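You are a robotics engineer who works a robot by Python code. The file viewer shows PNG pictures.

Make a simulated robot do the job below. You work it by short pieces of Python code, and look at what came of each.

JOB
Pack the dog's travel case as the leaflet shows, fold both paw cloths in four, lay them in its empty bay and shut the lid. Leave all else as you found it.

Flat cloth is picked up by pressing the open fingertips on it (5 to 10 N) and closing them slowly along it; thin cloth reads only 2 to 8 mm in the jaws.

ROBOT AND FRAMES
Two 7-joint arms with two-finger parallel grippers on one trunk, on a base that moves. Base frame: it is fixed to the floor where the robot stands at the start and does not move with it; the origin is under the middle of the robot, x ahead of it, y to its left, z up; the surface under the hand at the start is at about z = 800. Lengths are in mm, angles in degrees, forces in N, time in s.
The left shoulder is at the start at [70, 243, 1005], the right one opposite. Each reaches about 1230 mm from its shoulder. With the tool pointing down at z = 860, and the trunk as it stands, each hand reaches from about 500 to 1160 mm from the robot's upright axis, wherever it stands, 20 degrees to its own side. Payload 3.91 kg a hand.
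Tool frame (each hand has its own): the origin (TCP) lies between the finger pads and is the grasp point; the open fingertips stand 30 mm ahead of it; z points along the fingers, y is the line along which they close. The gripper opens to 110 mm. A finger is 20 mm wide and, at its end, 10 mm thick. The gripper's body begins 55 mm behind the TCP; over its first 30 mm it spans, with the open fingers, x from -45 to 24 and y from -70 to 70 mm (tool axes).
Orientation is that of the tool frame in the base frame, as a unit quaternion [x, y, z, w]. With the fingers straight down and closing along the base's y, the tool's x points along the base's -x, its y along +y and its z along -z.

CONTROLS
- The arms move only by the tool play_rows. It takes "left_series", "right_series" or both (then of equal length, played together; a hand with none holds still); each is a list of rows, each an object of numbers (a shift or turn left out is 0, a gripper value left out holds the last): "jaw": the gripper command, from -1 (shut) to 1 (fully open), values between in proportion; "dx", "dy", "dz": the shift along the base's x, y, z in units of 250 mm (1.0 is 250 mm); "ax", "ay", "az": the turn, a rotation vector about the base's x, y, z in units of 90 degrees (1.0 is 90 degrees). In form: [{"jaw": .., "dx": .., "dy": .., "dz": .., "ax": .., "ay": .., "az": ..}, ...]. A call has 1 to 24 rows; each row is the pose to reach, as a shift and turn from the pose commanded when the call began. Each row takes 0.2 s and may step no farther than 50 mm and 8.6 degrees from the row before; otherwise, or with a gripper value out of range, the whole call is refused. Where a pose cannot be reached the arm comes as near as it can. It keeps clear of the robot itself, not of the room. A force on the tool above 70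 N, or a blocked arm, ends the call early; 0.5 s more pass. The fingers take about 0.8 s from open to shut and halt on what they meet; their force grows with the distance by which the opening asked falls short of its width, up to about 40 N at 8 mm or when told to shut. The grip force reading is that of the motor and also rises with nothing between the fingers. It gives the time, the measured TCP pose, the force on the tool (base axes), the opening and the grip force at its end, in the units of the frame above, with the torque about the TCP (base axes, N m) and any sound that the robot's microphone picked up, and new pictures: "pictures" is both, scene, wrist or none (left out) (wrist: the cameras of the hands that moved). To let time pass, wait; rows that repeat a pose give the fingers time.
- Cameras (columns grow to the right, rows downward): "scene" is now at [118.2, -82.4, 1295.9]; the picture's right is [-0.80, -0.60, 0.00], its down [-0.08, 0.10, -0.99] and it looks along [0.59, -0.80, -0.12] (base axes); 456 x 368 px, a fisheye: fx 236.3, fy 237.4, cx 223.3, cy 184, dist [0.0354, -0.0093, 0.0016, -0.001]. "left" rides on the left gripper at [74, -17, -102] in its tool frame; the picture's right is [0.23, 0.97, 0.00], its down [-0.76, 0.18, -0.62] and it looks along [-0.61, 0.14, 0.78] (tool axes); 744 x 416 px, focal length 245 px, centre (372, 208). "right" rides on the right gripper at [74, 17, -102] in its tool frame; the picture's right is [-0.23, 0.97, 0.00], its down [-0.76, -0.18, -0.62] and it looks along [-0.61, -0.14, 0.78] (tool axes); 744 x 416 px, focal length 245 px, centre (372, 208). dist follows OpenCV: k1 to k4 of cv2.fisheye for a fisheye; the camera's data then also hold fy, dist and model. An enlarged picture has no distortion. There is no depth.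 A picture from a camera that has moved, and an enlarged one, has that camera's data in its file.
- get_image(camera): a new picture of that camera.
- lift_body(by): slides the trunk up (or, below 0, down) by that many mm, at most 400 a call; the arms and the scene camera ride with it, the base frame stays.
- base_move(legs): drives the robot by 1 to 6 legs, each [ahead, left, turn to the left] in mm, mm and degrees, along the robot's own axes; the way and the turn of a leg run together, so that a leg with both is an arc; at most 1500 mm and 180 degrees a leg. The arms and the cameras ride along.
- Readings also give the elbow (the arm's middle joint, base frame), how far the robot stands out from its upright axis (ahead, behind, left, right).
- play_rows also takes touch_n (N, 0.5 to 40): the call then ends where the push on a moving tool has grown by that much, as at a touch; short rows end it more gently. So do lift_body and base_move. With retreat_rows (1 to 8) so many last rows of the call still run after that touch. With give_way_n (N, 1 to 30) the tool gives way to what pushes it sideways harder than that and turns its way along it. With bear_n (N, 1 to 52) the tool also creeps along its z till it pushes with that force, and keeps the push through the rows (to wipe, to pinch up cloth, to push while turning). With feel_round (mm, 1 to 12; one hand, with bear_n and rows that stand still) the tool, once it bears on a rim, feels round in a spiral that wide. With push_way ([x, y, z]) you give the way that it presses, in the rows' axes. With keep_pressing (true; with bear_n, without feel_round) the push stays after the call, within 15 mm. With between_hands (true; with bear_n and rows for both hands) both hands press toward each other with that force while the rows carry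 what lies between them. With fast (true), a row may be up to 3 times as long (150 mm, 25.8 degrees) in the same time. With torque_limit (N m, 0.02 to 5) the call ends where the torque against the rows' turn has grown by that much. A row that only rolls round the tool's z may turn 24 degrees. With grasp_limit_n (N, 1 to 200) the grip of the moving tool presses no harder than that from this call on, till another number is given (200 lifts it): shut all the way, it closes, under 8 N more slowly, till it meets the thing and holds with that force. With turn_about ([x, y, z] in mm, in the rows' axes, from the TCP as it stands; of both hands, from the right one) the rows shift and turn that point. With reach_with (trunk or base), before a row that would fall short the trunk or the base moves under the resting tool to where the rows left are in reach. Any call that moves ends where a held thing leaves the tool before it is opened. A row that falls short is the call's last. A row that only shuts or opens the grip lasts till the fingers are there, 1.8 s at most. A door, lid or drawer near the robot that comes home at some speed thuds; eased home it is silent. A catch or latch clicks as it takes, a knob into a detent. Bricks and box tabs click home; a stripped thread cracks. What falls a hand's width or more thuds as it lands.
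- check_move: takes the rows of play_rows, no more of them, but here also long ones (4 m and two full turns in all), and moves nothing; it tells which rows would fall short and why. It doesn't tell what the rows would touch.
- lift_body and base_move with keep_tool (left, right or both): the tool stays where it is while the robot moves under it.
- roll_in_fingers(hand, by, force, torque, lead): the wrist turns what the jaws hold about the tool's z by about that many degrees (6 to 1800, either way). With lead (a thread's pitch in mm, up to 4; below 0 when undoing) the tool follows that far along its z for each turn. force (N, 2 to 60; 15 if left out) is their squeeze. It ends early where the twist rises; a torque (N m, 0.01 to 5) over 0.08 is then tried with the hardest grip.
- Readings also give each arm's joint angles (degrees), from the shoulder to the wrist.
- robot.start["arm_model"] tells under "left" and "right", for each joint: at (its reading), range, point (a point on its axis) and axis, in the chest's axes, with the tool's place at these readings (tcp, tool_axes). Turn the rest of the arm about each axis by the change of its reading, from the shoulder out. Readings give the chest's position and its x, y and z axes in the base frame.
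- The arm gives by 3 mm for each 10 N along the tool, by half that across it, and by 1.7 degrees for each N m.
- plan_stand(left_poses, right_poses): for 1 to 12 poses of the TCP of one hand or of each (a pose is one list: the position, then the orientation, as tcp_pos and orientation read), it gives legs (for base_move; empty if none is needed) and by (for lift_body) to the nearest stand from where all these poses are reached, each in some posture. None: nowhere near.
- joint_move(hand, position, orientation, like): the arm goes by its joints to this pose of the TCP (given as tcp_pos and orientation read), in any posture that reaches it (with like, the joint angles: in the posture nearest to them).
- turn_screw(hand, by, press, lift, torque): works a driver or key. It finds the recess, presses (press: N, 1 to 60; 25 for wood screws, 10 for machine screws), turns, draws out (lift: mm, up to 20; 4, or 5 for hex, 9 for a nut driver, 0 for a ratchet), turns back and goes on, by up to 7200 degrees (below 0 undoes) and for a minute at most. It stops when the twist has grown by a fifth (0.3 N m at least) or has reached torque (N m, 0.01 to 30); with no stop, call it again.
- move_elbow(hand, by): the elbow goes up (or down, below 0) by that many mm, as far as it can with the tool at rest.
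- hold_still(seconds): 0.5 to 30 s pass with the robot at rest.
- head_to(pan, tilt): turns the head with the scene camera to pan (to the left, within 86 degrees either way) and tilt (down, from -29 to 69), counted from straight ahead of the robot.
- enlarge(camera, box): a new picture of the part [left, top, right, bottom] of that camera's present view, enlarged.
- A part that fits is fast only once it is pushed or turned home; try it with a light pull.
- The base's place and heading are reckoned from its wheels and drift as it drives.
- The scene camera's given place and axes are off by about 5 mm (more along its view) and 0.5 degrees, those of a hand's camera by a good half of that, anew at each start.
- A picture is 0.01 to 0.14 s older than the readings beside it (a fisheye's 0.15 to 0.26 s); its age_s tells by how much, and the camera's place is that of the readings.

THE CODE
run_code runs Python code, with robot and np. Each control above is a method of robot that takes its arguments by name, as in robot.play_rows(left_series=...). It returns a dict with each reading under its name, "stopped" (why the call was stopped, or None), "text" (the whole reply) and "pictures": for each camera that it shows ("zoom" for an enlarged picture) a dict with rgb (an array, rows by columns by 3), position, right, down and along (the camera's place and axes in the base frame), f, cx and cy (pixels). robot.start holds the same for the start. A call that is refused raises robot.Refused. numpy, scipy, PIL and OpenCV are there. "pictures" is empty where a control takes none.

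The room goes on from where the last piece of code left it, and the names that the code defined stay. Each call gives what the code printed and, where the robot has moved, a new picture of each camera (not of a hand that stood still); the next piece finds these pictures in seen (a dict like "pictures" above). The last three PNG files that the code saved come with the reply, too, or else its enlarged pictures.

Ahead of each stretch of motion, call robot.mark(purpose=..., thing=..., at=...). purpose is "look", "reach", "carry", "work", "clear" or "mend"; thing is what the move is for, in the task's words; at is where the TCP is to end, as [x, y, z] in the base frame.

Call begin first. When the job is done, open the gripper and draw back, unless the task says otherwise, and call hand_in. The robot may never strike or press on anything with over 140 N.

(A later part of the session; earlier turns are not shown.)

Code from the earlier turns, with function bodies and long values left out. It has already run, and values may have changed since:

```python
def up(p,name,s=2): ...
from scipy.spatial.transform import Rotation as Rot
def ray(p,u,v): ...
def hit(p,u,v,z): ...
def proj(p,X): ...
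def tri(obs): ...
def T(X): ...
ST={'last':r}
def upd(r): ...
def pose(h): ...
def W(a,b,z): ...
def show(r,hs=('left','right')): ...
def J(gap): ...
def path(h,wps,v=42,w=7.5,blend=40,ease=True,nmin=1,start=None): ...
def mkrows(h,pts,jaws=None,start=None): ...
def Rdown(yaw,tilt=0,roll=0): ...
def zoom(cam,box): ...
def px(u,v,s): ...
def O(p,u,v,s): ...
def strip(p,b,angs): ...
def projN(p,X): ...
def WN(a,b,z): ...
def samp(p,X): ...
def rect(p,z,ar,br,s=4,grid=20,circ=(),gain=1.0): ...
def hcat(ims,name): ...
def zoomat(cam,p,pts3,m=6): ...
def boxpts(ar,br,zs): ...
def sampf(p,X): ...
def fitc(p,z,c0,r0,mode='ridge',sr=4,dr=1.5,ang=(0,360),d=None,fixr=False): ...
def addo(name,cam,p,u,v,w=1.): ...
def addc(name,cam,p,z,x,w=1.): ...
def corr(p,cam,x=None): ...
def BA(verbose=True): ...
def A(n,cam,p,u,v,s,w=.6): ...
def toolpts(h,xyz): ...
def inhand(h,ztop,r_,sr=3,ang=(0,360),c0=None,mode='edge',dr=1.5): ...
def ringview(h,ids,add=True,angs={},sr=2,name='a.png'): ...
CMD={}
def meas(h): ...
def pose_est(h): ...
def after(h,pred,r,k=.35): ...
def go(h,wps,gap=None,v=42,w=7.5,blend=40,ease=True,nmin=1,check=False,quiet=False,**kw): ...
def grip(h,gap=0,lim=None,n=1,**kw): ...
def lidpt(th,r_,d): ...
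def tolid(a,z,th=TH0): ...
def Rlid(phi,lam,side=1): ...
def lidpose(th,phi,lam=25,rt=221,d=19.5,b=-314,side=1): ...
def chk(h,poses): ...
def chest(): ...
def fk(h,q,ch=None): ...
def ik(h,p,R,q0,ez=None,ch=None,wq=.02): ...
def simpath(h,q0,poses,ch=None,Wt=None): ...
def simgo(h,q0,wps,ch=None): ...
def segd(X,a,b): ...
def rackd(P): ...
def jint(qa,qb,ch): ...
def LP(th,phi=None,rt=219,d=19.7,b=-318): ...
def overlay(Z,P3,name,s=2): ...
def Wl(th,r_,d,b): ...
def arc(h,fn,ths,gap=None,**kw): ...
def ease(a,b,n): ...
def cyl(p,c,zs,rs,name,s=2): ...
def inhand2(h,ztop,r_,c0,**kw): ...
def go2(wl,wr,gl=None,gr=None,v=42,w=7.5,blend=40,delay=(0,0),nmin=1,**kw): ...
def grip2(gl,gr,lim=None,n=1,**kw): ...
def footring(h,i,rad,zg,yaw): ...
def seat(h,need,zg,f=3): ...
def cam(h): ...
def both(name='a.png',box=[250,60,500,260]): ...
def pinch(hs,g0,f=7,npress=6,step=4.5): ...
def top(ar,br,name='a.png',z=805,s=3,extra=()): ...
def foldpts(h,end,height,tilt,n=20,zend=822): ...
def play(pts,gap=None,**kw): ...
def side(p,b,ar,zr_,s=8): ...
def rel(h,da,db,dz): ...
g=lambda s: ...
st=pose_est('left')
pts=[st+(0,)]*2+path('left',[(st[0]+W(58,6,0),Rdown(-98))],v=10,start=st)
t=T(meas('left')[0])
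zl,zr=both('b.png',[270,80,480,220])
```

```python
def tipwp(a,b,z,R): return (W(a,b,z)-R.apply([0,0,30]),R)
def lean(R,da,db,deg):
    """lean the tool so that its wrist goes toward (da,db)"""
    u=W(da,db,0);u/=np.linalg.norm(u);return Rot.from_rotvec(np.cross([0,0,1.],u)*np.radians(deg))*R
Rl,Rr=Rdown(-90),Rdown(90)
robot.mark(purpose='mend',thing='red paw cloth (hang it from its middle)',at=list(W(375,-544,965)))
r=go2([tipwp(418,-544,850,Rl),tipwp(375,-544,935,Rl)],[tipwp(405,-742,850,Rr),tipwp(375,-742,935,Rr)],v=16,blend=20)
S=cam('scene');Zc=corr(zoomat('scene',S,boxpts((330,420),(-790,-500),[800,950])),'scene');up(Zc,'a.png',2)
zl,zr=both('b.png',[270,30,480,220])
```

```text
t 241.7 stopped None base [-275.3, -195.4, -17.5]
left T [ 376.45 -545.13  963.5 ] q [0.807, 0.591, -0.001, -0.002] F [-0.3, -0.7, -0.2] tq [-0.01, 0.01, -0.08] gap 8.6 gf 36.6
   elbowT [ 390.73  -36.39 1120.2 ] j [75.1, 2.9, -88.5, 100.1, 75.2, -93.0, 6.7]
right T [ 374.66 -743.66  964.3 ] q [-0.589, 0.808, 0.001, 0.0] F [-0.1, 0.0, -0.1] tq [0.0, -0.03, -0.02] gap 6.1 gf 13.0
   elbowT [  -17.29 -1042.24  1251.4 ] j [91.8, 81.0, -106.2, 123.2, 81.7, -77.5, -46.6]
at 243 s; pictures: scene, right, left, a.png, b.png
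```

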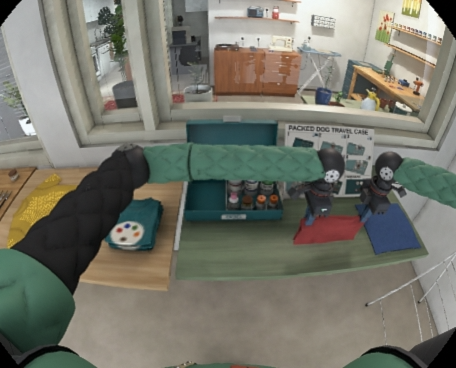

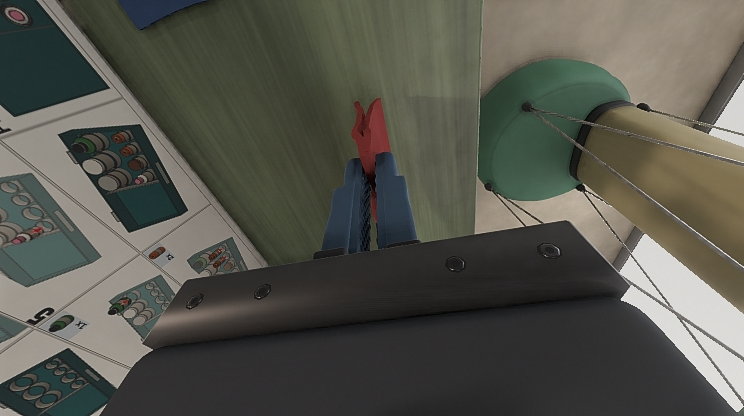

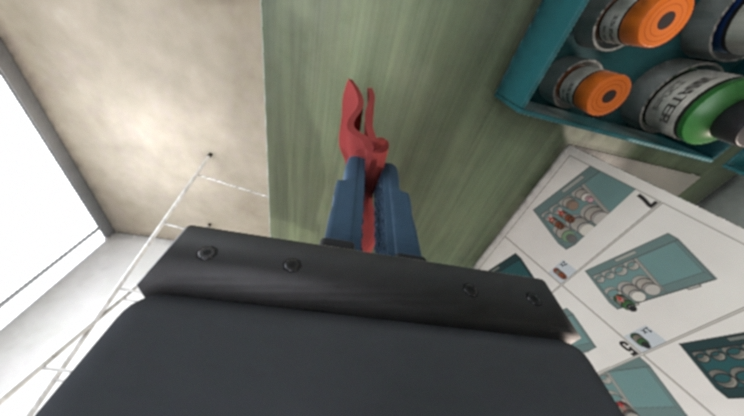

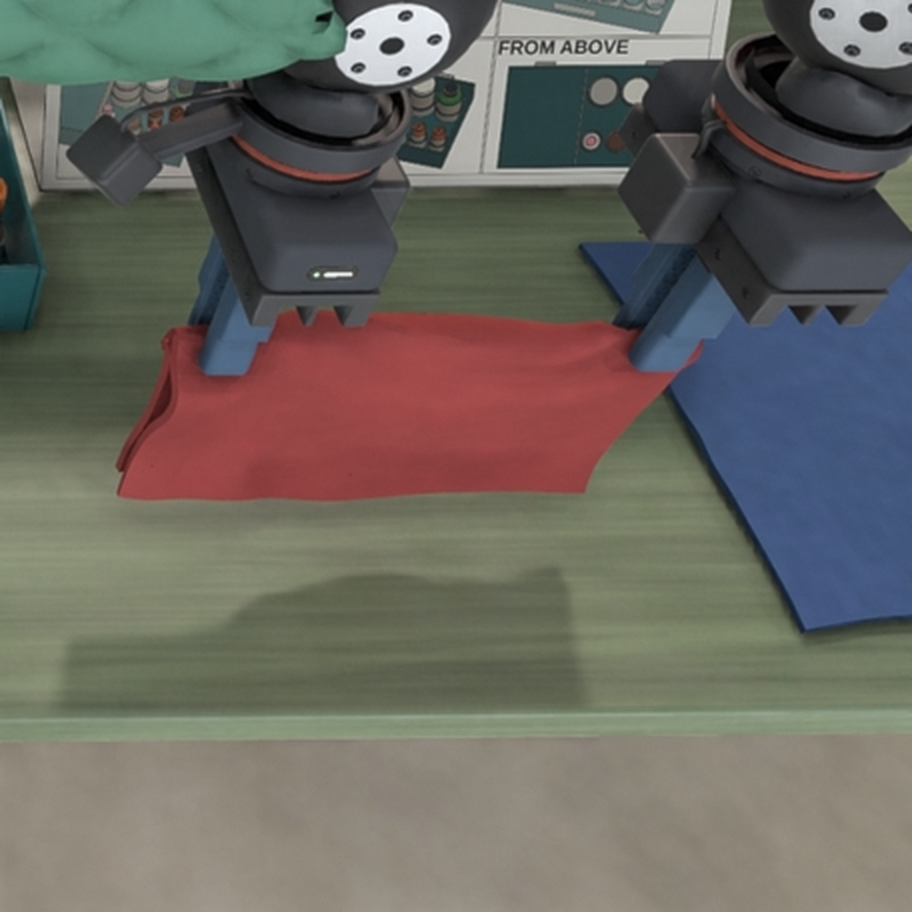

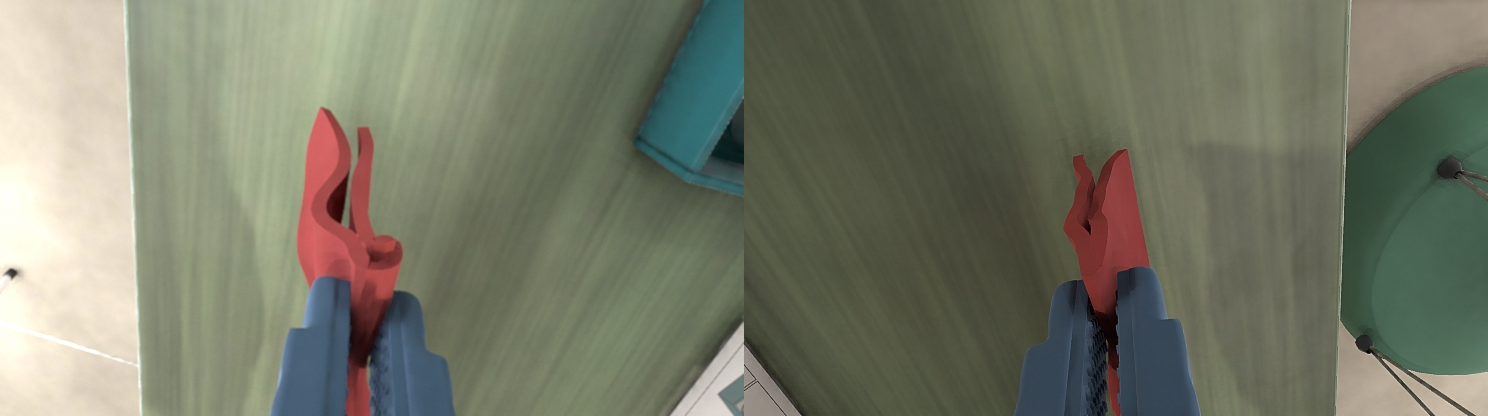

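```python
robot.mark(purpose='work',thing='red paw cloth (lay it down folded in half)',at=list(W(495,-544,845)))
def drape(b,R): return [tipwp(380,b,912,R),tipwp(432,b,860,lean(R,1,0,18)),tipwp(480,b,819,lean(R,1,0,35))]
r=go2(drape(-545,Rl),drape(-743,Rr),v=13,w=4,blend=12)
def back(h,d,dz=0):
    p,R=pose_est(h);return p-R.apply([0,0,d])+[0,0,dz]
robot.mark(purpose='clear',thing='red paw cloth',at=list(back('left',60)))
g=lambda s:22
r=go2([(back('left',4,3),None),(back('left',60,10),None)],[(back('right',4,3),None),(back('right',60,10),None)],gl=g,gr=g,v=9,blend=0)
zl,zr=both('b.png',[150,20,600,270])
Zc=top((300,530),(-810,-490),s=3,name='c.png')
```

```text
t 246.6 stopped None base [-275.4, -195.4, -17.5]
left T [ 497.1  -543.37  843.2 ] q [0.768, 0.566, -0.179, -0.239] F [0.0, -0.7, -0.8] tq [-0.04, -0.07, -0.04] gap 7.7 gf 35.8
   elbowT [ 355.85 -100.02 1043.  ] j [65.9, -3.6, -83.3, 62.0, 96.4, -99.4, -23.1]
right T [ 496.83 -744.04  842.2 ] q [-0.563, 0.77, 0.24, -0.178] F [0.3, 0.6, 1.0] tq [0.02, -0.07, -0.02] gap 5.0 gf 39.5
   elbowT [ 191.8  -943.18 1209.5 ] j [83.6, 55.8, -110.3, 86.4, 104.6, -94.3, -61.4]
t 249.0 stopped None base [-275.3, -195.4, -17.5]
left T [ 532.65 -545.05  902.2 ] q [0.771, 0.562, -0.178, -0.24] F [0.5, -1.2, -0.6] tq [0.02, 0.01, -0.02] gap 22.0 gf 0.1
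   elbowT [ 369.37 -112.64 1079.1 ] j [69.7, -4.9, -81.3, 58.7, 98.4, -103.1, -24.7]
right T [ 532.26 -743.67  901.9 ] q [-0.564, 0.77, 0.242, -0.177] F [-0.6, -0.2, 0.3] tq [-0.01, 0.01, -0.03] gap 22.0 gf 0.0
   elbowT [ 206.75 -933.75 1228.3 ] j [86.3, 54.7, -107.7, 84.0, 106.0, -99.6, -62.1]
at 249 s; pictures: scene, right, left, b.png, c.png
```

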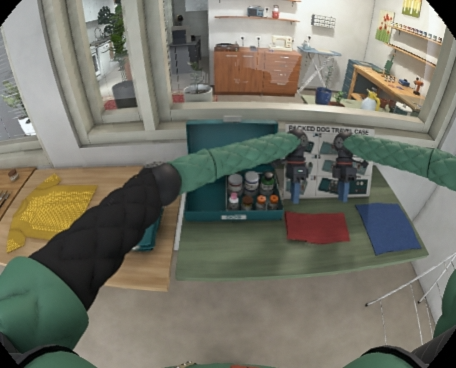

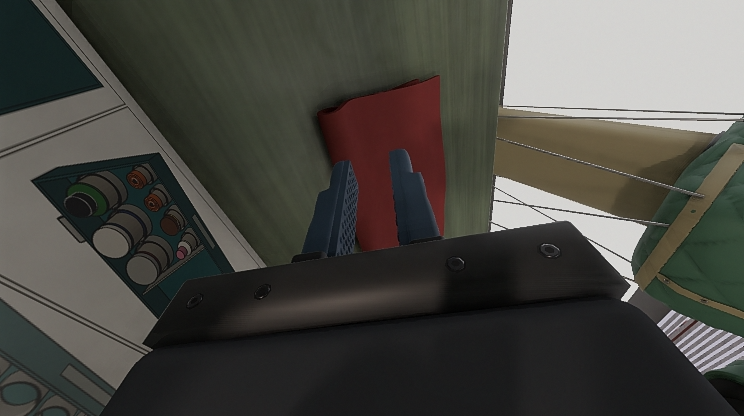

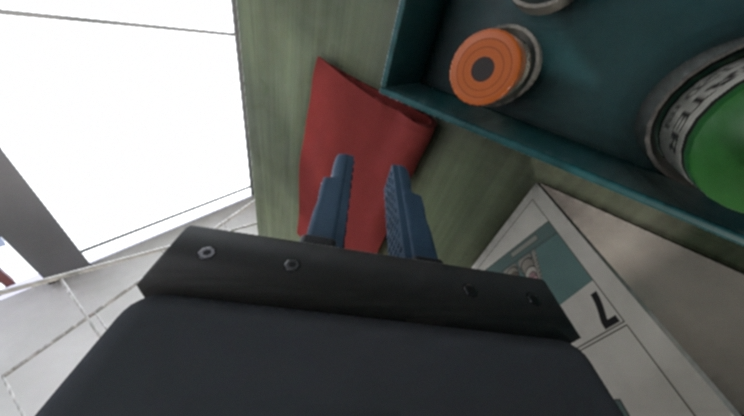

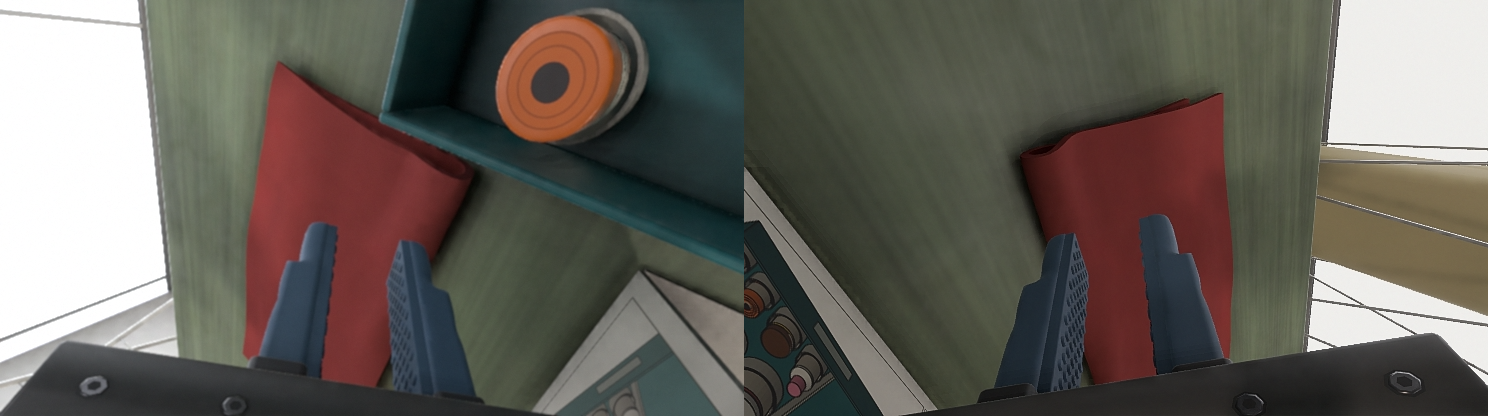

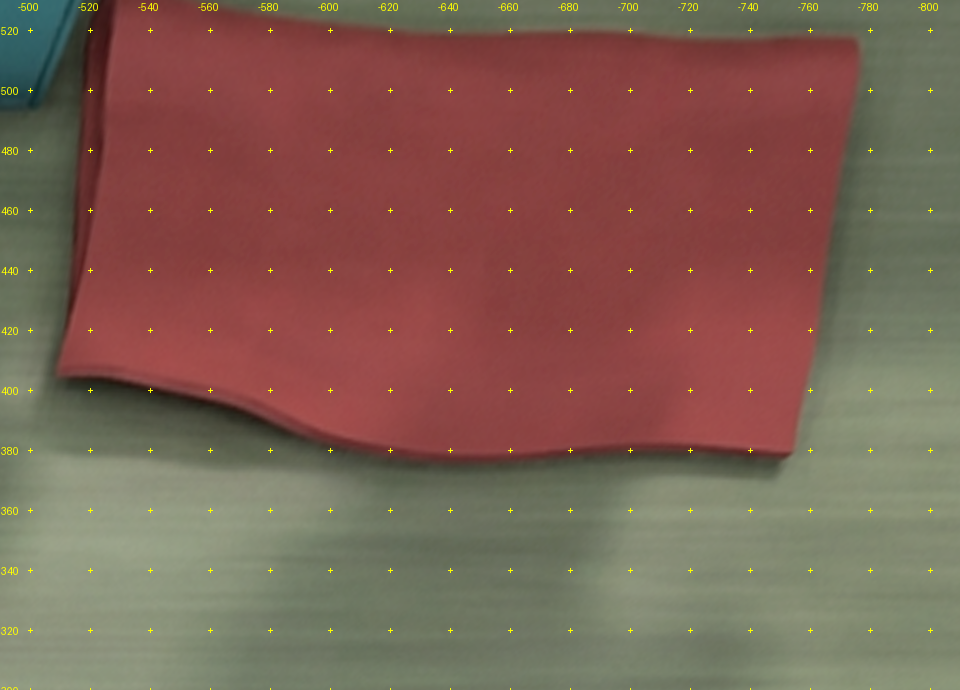

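```python
zl=corr(zoom('left',[295,40,455,150]),'left');zr=corr(zoom('right',[300,55,460,145]),'right')
up(zl,'a.png',2);up(zr,'b.png',2)
hcat([rect(zl,806,(370,550),(-580,-490),s=5,grid=10,gain=1.6),rect(zr,806,(370,550),(-800,-710),s=5,grid=10,gain=1.6)],'c.png')
print(T(zl['position']),T(zr['position']))
```

```text
[ 579.08 -467.39  994.04] [ 575.07 -816.73  993.49]
at 249 s; pictures: a.png, b.png, c.png
```

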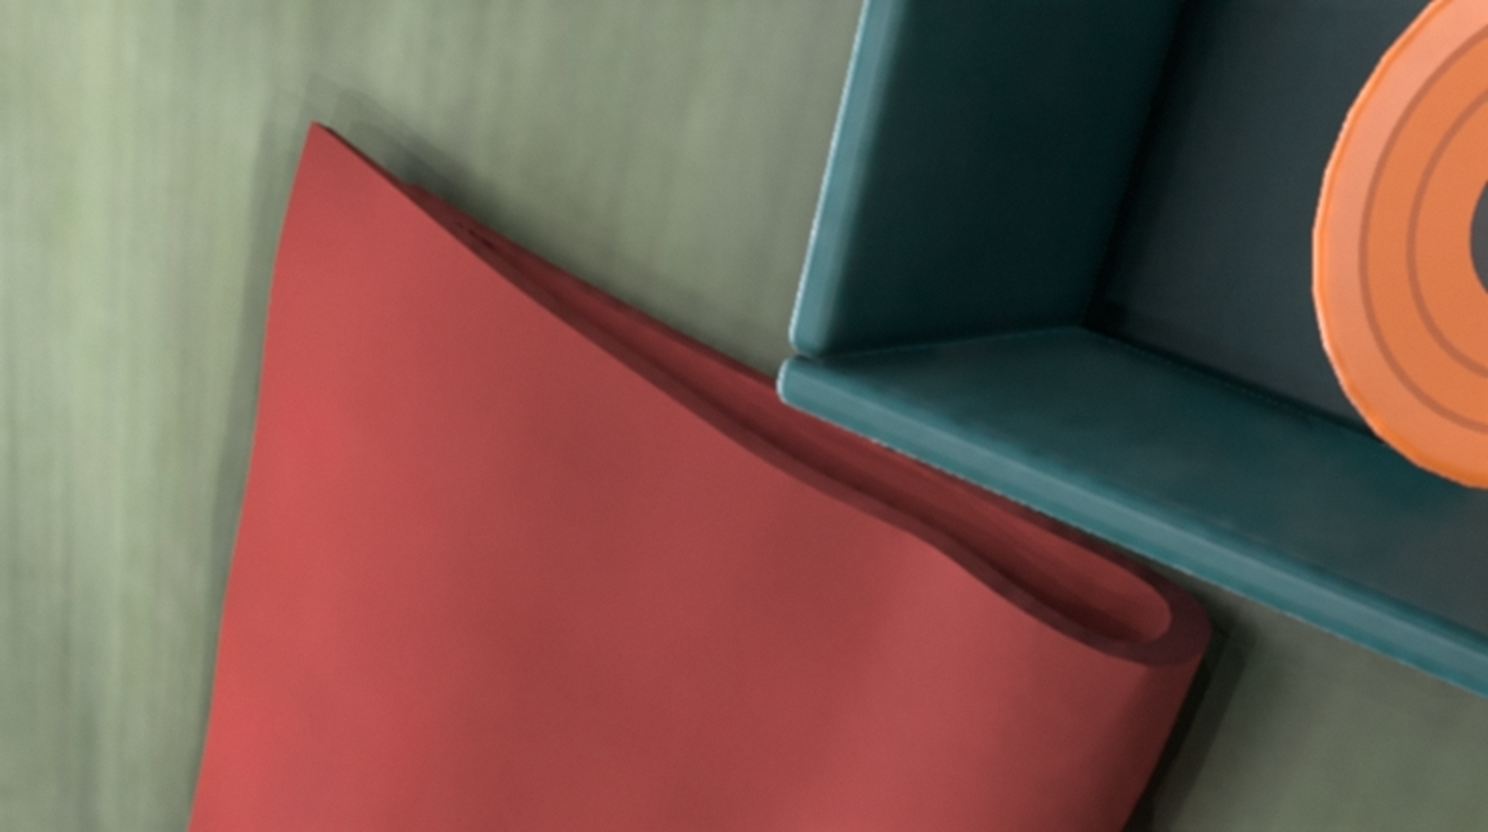

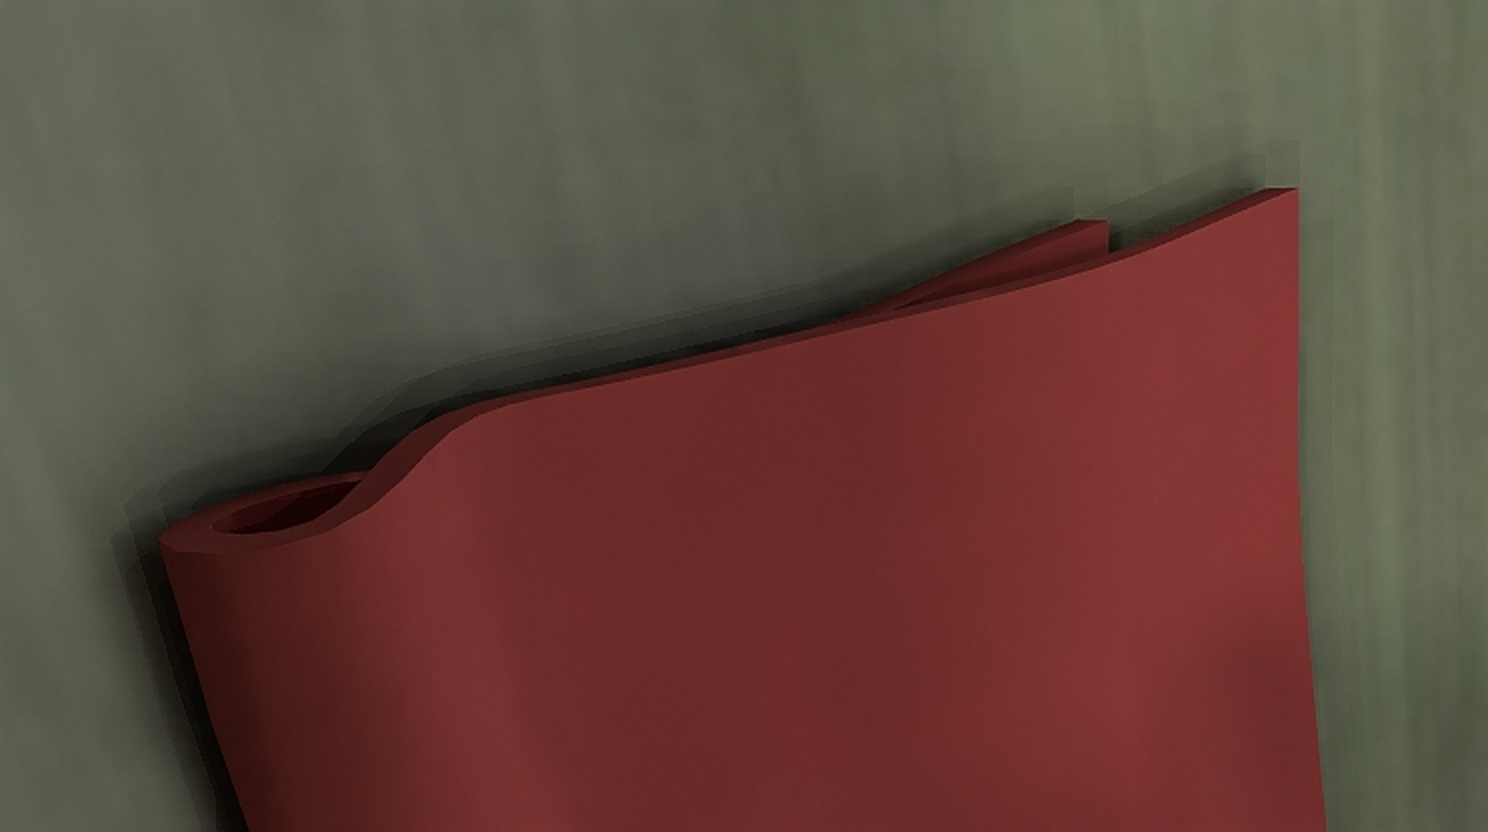

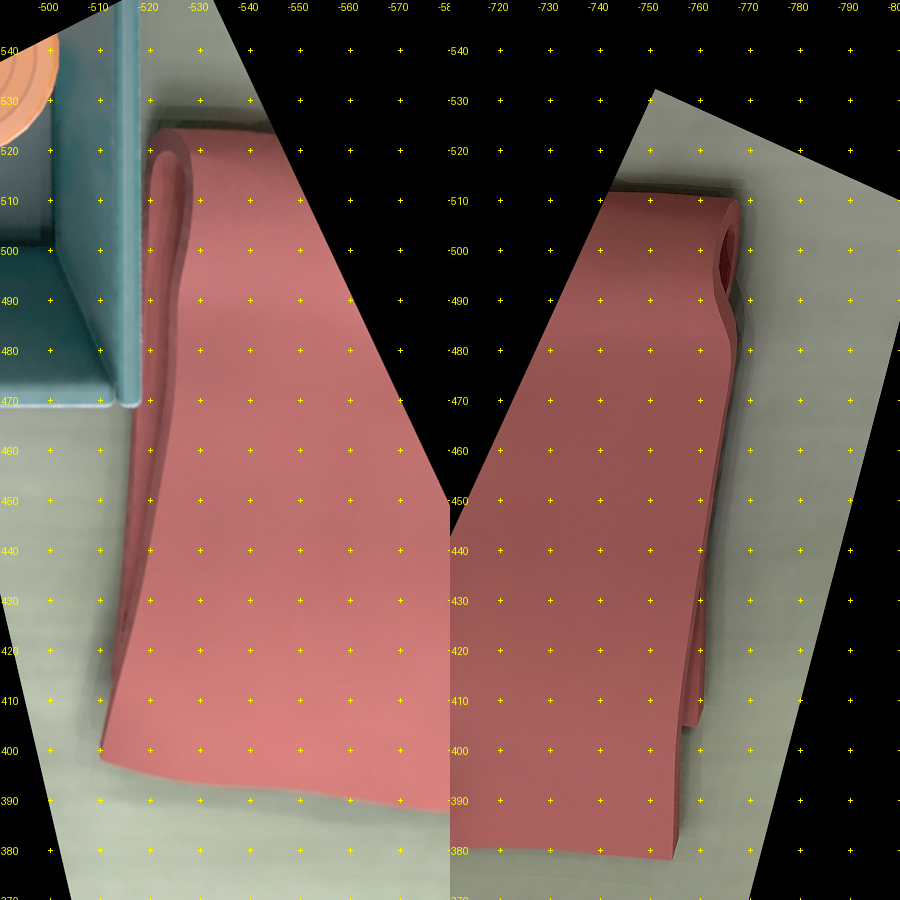

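```python
from scipy.spatial import cKDTree
def boxcloud(lo,hi,st=8):
    g=np.stack(np.meshgrid(*[np.linspace(l,h,max(2,int((h-l)/st)+1)) for l,h in zip(lo,hi)],indexing='ij'),-1).reshape(-1,3)
    m=((np.abs(g-lo)<1e-6)|(np.abs(g-hi)<1e-6)).any(1);return g[m]
def handcloud(h,gap):
    cy=-17 if h=='left' else 17;t=np.linspace(0,2*np.pi,30)
    sph=np.array([[np.cos(a)*np.cos(e),np.sin(a)*np.cos(e),np.sin(e)] for a in t for e in np.linspace(-1.4,1.4,11)])*62+[0,0,-190]
    return np.vstack([boxcloud([-25,-70,-125],[25,70,-55]),boxcloud([-46,-25,-125],[-24,25,-70]),boxcloud([58,cy-20,-128],[98,cy+20,-88]),sph,
      boxcloud([-10,gap/2,-55],[10,gap/2+10,30],5),boxcloud([-10,-gap/2-10,-55],[10,-gap/2,30],5),boxcloud([-11,gap/2,-55],[11,gap/2+16,8],5),boxcloud([-11,-gap/2-16,-55],[11,-gap/2,8],5)])
def handdist(pl,pr,gap=60):
    cl,cr=handcloud('left',gap),handcloud('right',gap)
    return [round(cKDTree(a[1].apply(cl)+a[0]).query(b[1].apply(cr)+b[0])[0].min()) for a,b in zip(pl,pr)]
def plan2(wl,wr,v=42,w=7.5,blend=40,delay=(0,0),nmin=1):
    sl,sr_=pose_est('left'),pose_est('right')
    n=max(len(path('left',wl,v,w,blend,start=sl))+delay[0],len(path('right',wr,v,w,blend,start=sr_))+delay[1],nmin)
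    return [sl+(0,)]*delay[0]+path('left',wl,v,w,blend,nmin=n-delay[0],start=sl),[sr_+(0,)]*delay[1]+path('right',wr,v,w,blend,nmin=n-delay[1],start=sr_)
def chk2(pl,pr): print(len(pl),robot.check_move(left_series=mkrows('left',pl,start=pose_est('left')),right_series=mkrows('right',pr,start=pose_est('right')))['text'])
Rf,Rn=Rdown(-185.7,13),Rdown(-5.7,13)
wl=[tipwp(535,-570,880,Rdown(-150,8)),tipwp(510,-640,865,Rf),tipwp(498,-644,832,Rf)]
wr=[tipwp(410,-735,880,Rdown(35,8)),tipwp(405,-640,865,Rn),tipwp(422,-636.5,832,Rn)]
pl,pr=plan2(wl,wr,v=30,w=8,blend=15);print(handdist(pl,pr,64));chk2(pl,pr)
for h,p in (('left',pl),('right',pr)):
    o=simpath(h,ST['last'][h+'_joint angles'],[(x[0]-W(7,-4,12),x[1]) for x in p]);q,P,e=o[-1];print(q.round(0),T(P[3]).round(0),T(P[5]).round(0))
```

```text
[77, 80, 85, 91, 98, 107, 117, 126, 131, 120, 97, 78, 66, 60, 52, 38, 32]
17 every row is in reach
[  71.  -12.  -90.   60.   84.  -90. -113.] [ 363. -180. 1093.] [ 540. -645. 1034.]
[  81.   69. -108.  124.   59.  -65.   69.] [   93. -1008.  1212.] [ 366. -628. 1034.]
at 249 s; pictures: scene
```

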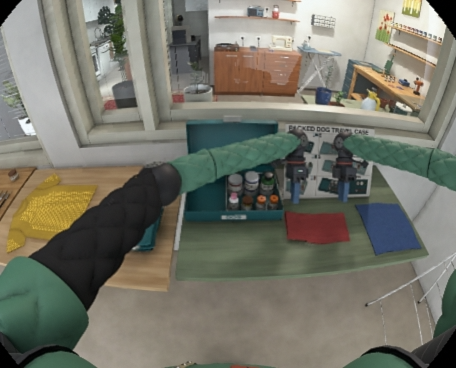

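```python
robot.mark(purpose='reach',thing='red paw cloth (middle line for the second fold)',at=list(wl[-1][0]))
r=go2(wl,wr,gl=66,gr=66,v=30,w=8,blend=15)
zl,zr=both('b.png',[150,20,600,270])
hcat([rect(cam('left'),810,(440,560),(-790,-500),s=4,grid=10)],'a.png')
hcat([rect(cam('right'),807,(350,470),(-790,-500),s=4,grid=10)],'c.png')
```

```text
t 252.9 stopped None base [-275.3, -195.4, -17.5]
left T [ 505.69 -644.78  861.8 ] q [0.974, -0.198, -0.113, -0.024] F [-0.3, -0.7, -0.3] tq [0.0, 0.0, 0.04] gap 66.6 gf 0.1
   elbowT [ 357.43 -177.22 1091.6 ] j [71.3, -12.1, -89.5, 59.8, 83.6, -89.6, -113.4]
right T [ 414.45 -637.06  861.2 ] q [0.197, 0.974, -0.023, 0.109] F [-0.4, 0.2, -0.5] tq [0.0, -0.01, -0.02] gap 66.4 gf 0.1
   elbowT [   87.48 -1003.75  1216.1 ] j [81.1, 68.7, -108.0, 123.5, 58.5, -65.2, 68.9]
at 253 s; pictures: scene, right, left, b.png, a.png, c.png
```

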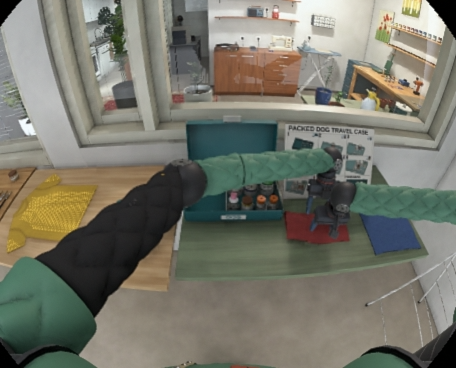

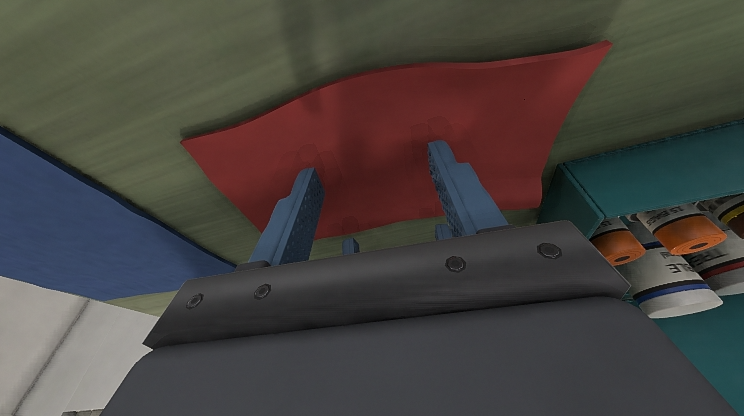

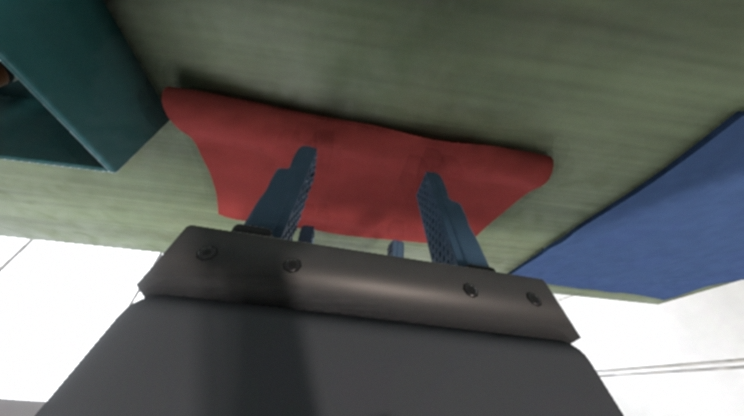

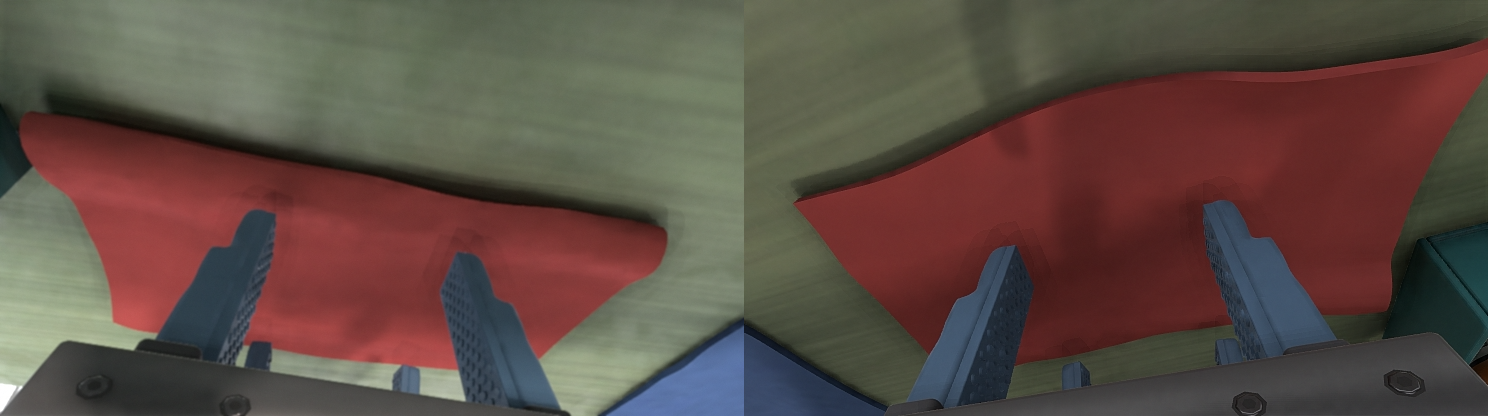

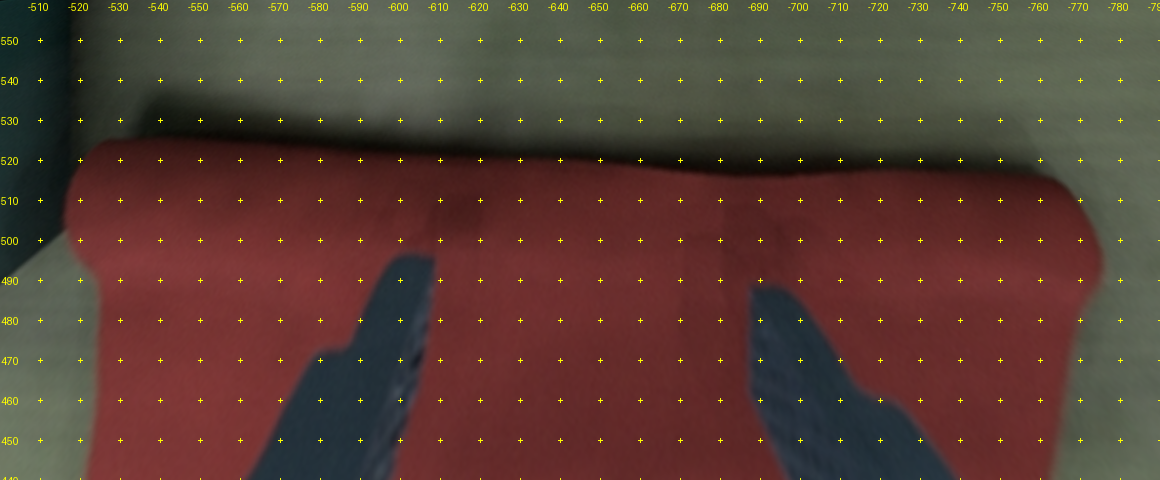

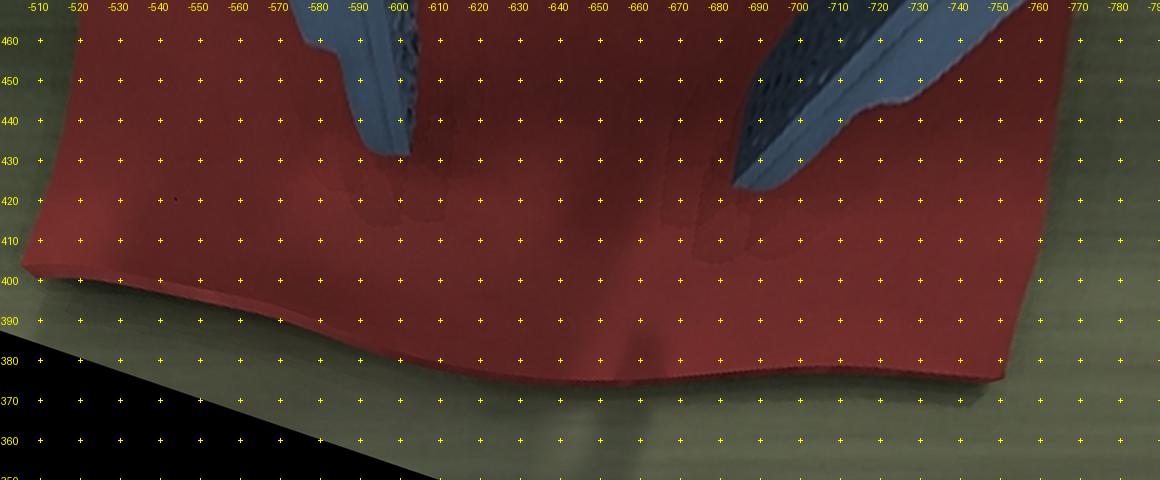

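```python
robot.mark(purpose='work',thing='red paw cloth (pinch the middle line)',at=list(W(508,-644,838)))
r=go2([tipwp(501,-644.3,814,Rf)],[tipwp(429,-637,814,Rn)],v=9)
r=pinch(('left','right'),66,f=7,npress=3,step=6)
zl,zr=both('b.png',[250,60,500,230])
hcat([rect(cam('left'),810,(440,560),(-790,-500),s=4,grid=10)],'a.png')
hcat([rect(cam('right'),807,(350,470),(-790,-500),s=4,grid=10)],'c.png')
```

```text
t 254.3 stopped None base [-275.3, -195.4, -17.5]
left T [ 507.43 -644.96  842.5 ] q [0.974, -0.198, -0.113, -0.024] F [-0.4, -0.8, 0.3] tq [0.03, -0.01, -0.03] gap 66.6 gf 0.0
   elbowT [ 352.54 -184.32 1084.9 ] j [70.2, -12.7, -89.9, 58.0, 82.8, -88.8, -114.5]
right T [ 421.92 -636.8   842.7 ] q [0.201, 0.973, -0.023, 0.109] F [0.1, 0.0, -0.5] tq [0.02, 0.06, 0.0] gap 66.4 gf 0.0
   elbowT [   97.23 -1003.4   1203.7 ] j [79.7, 67.5, -108.0, 121.6, 57.7, -64.0, 69.4]
t 260.1 stopped None base [-275.3, -195.4, -17.5]
left T [ 505.5  -644.84  836.3 ] q [0.973, -0.199, -0.115, -0.025] F [-1.8, 2.6, 8.0] tq [0.08, 0.15, 0.07] gap 9.3 gf 35.5
   elbowT [ 353.67 -184.91 1081.4 ] j [69.6, -12.8, -89.8, 57.6, 82.5, -88.6, -114.9]
right T [ 424.24 -636.17  837.4 ] q [0.202, 0.973, -0.022, 0.111] F [0.5, -1.6, 6.3] tq [-0.01, 0.0, -0.03] gap 8.8 gf 39.4
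   elbowT [  99.99 -996.87 1203.7 ] j [78.9, 67.2, -107.8, 120.9, 57.3, -63.5, 69.4]
at 260 s; pictures: scene, right, left, b.png, a.png, c.png
```

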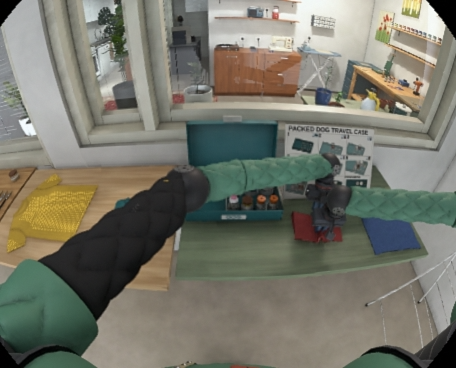

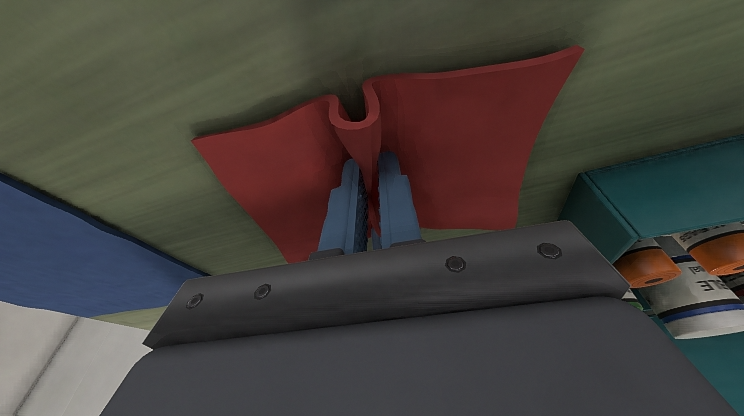

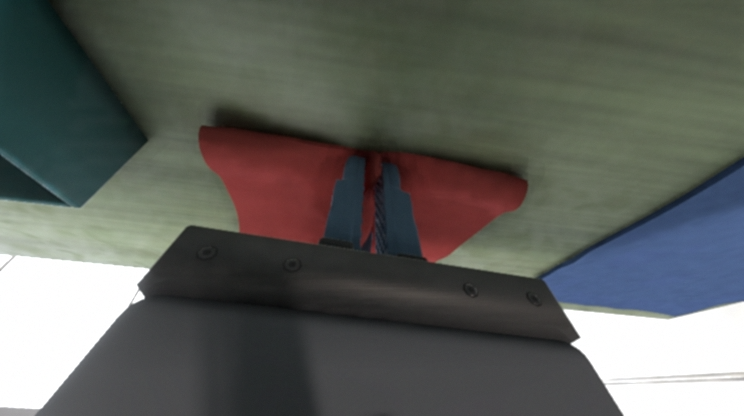

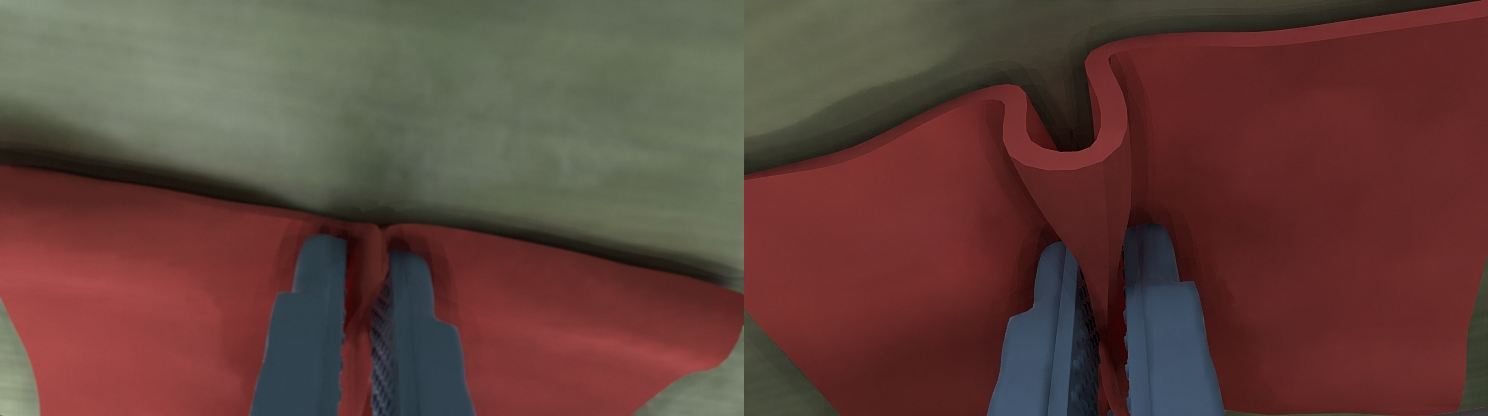

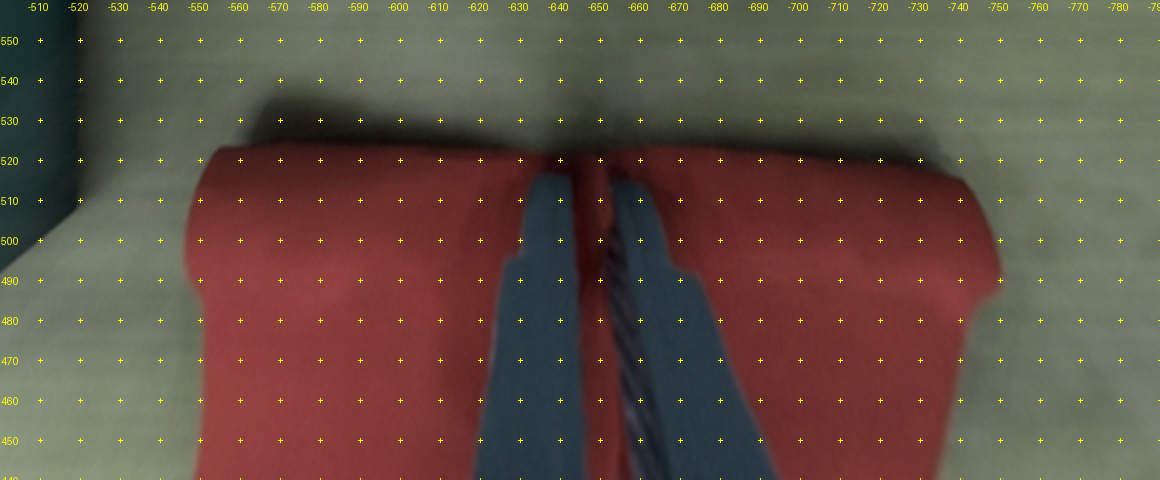

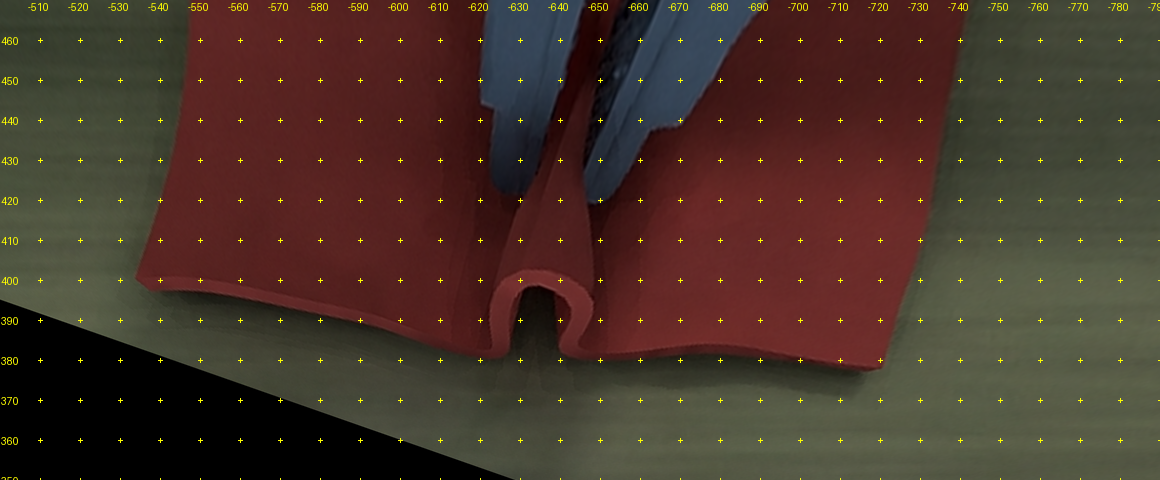

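```python
def tips():
    return {h:pose_est(h)[0]+pose_est(h)[1].apply([0,0,30]) for h in ('left','right')}
def pairframe():
    tp=tips();c=(tp['left']+tp['right'])/2;d=T(tp['left']-tp['right'])
    yaw=np.degrees(np.arctan2(d[1],d[0]))-90
    return c,Rot.from_euler('z',yaw,degrees=True)
def pairplan(wps,v=30,w=6,blend=30,nmin=1,frame=None):
    c0,F0=frame or pairframe();pts=path('left',wps,v,w,blend,nmin=nmin,start=(c0,F0));out={}
    for h in ('left','right'):
        p,R=pose_est(h);out[h]=[(c+(F*F0.inv()).apply(p-c0),F*F0.inv()*R,s) for c,F,s in pts]
    return out,pts[-1][:2]
def PF(yaw,tilt=0): return lean(Rot.from_euler('z',yaw,degrees=True),-1,0,tilt)
c0,F0=pairframe();print(T(c0),F0.as_euler('zyx',degrees=True));t=T(c0)
robot.mark(purpose='work',thing='red paw cloth (second fold: lift by the middle)',at=list(W(t[0],t[1],1000)))
pp,fr=pairplan([(W(t[0]-5,t[1],960),F0)],v=18)
r=play(pp)
S=cam('scene');Zc=corr(zoomat('scene',S,boxpts((370,530),(-700,-590),[820,980])),'scene');up(Zc,'a.png',2)
zl,zr=both('b.png',[250,0,500,230])
```

```text
[ 464.83 -640.5   807.62] [-96.14   0.    -0.  ]
t 262.6 stopped None base [-275.3, -195.4, -17.5]
left T [ 500.55 -645.77  986.4 ] q [0.973, -0.199, -0.114, -0.024] F [-3.2, 1.5, 0.0] tq [0.0, 0.13, 0.06] gap 8.6 gf 33.7
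   elbowT [ 376.23 -166.99 1145.4 ] j [77.2, -10.8, -83.8, 66.0, 87.2, -96.5, -108.8]
right T [ 419.21 -636.19  987.5 ] q [0.202, 0.973, -0.022, 0.111] F [2.4, -1.8, 0.6] tq [-0.01, -0.08, -0.02] gap 8.6 gf 39.0
   elbowT [   67.69 -1018.8   1251.7 ] j [89.4, 71.9, -102.1, 128.0, 69.4, -74.3, 65.5]
at 264 s; pictures: scene, right, left, a.png, b.png
```

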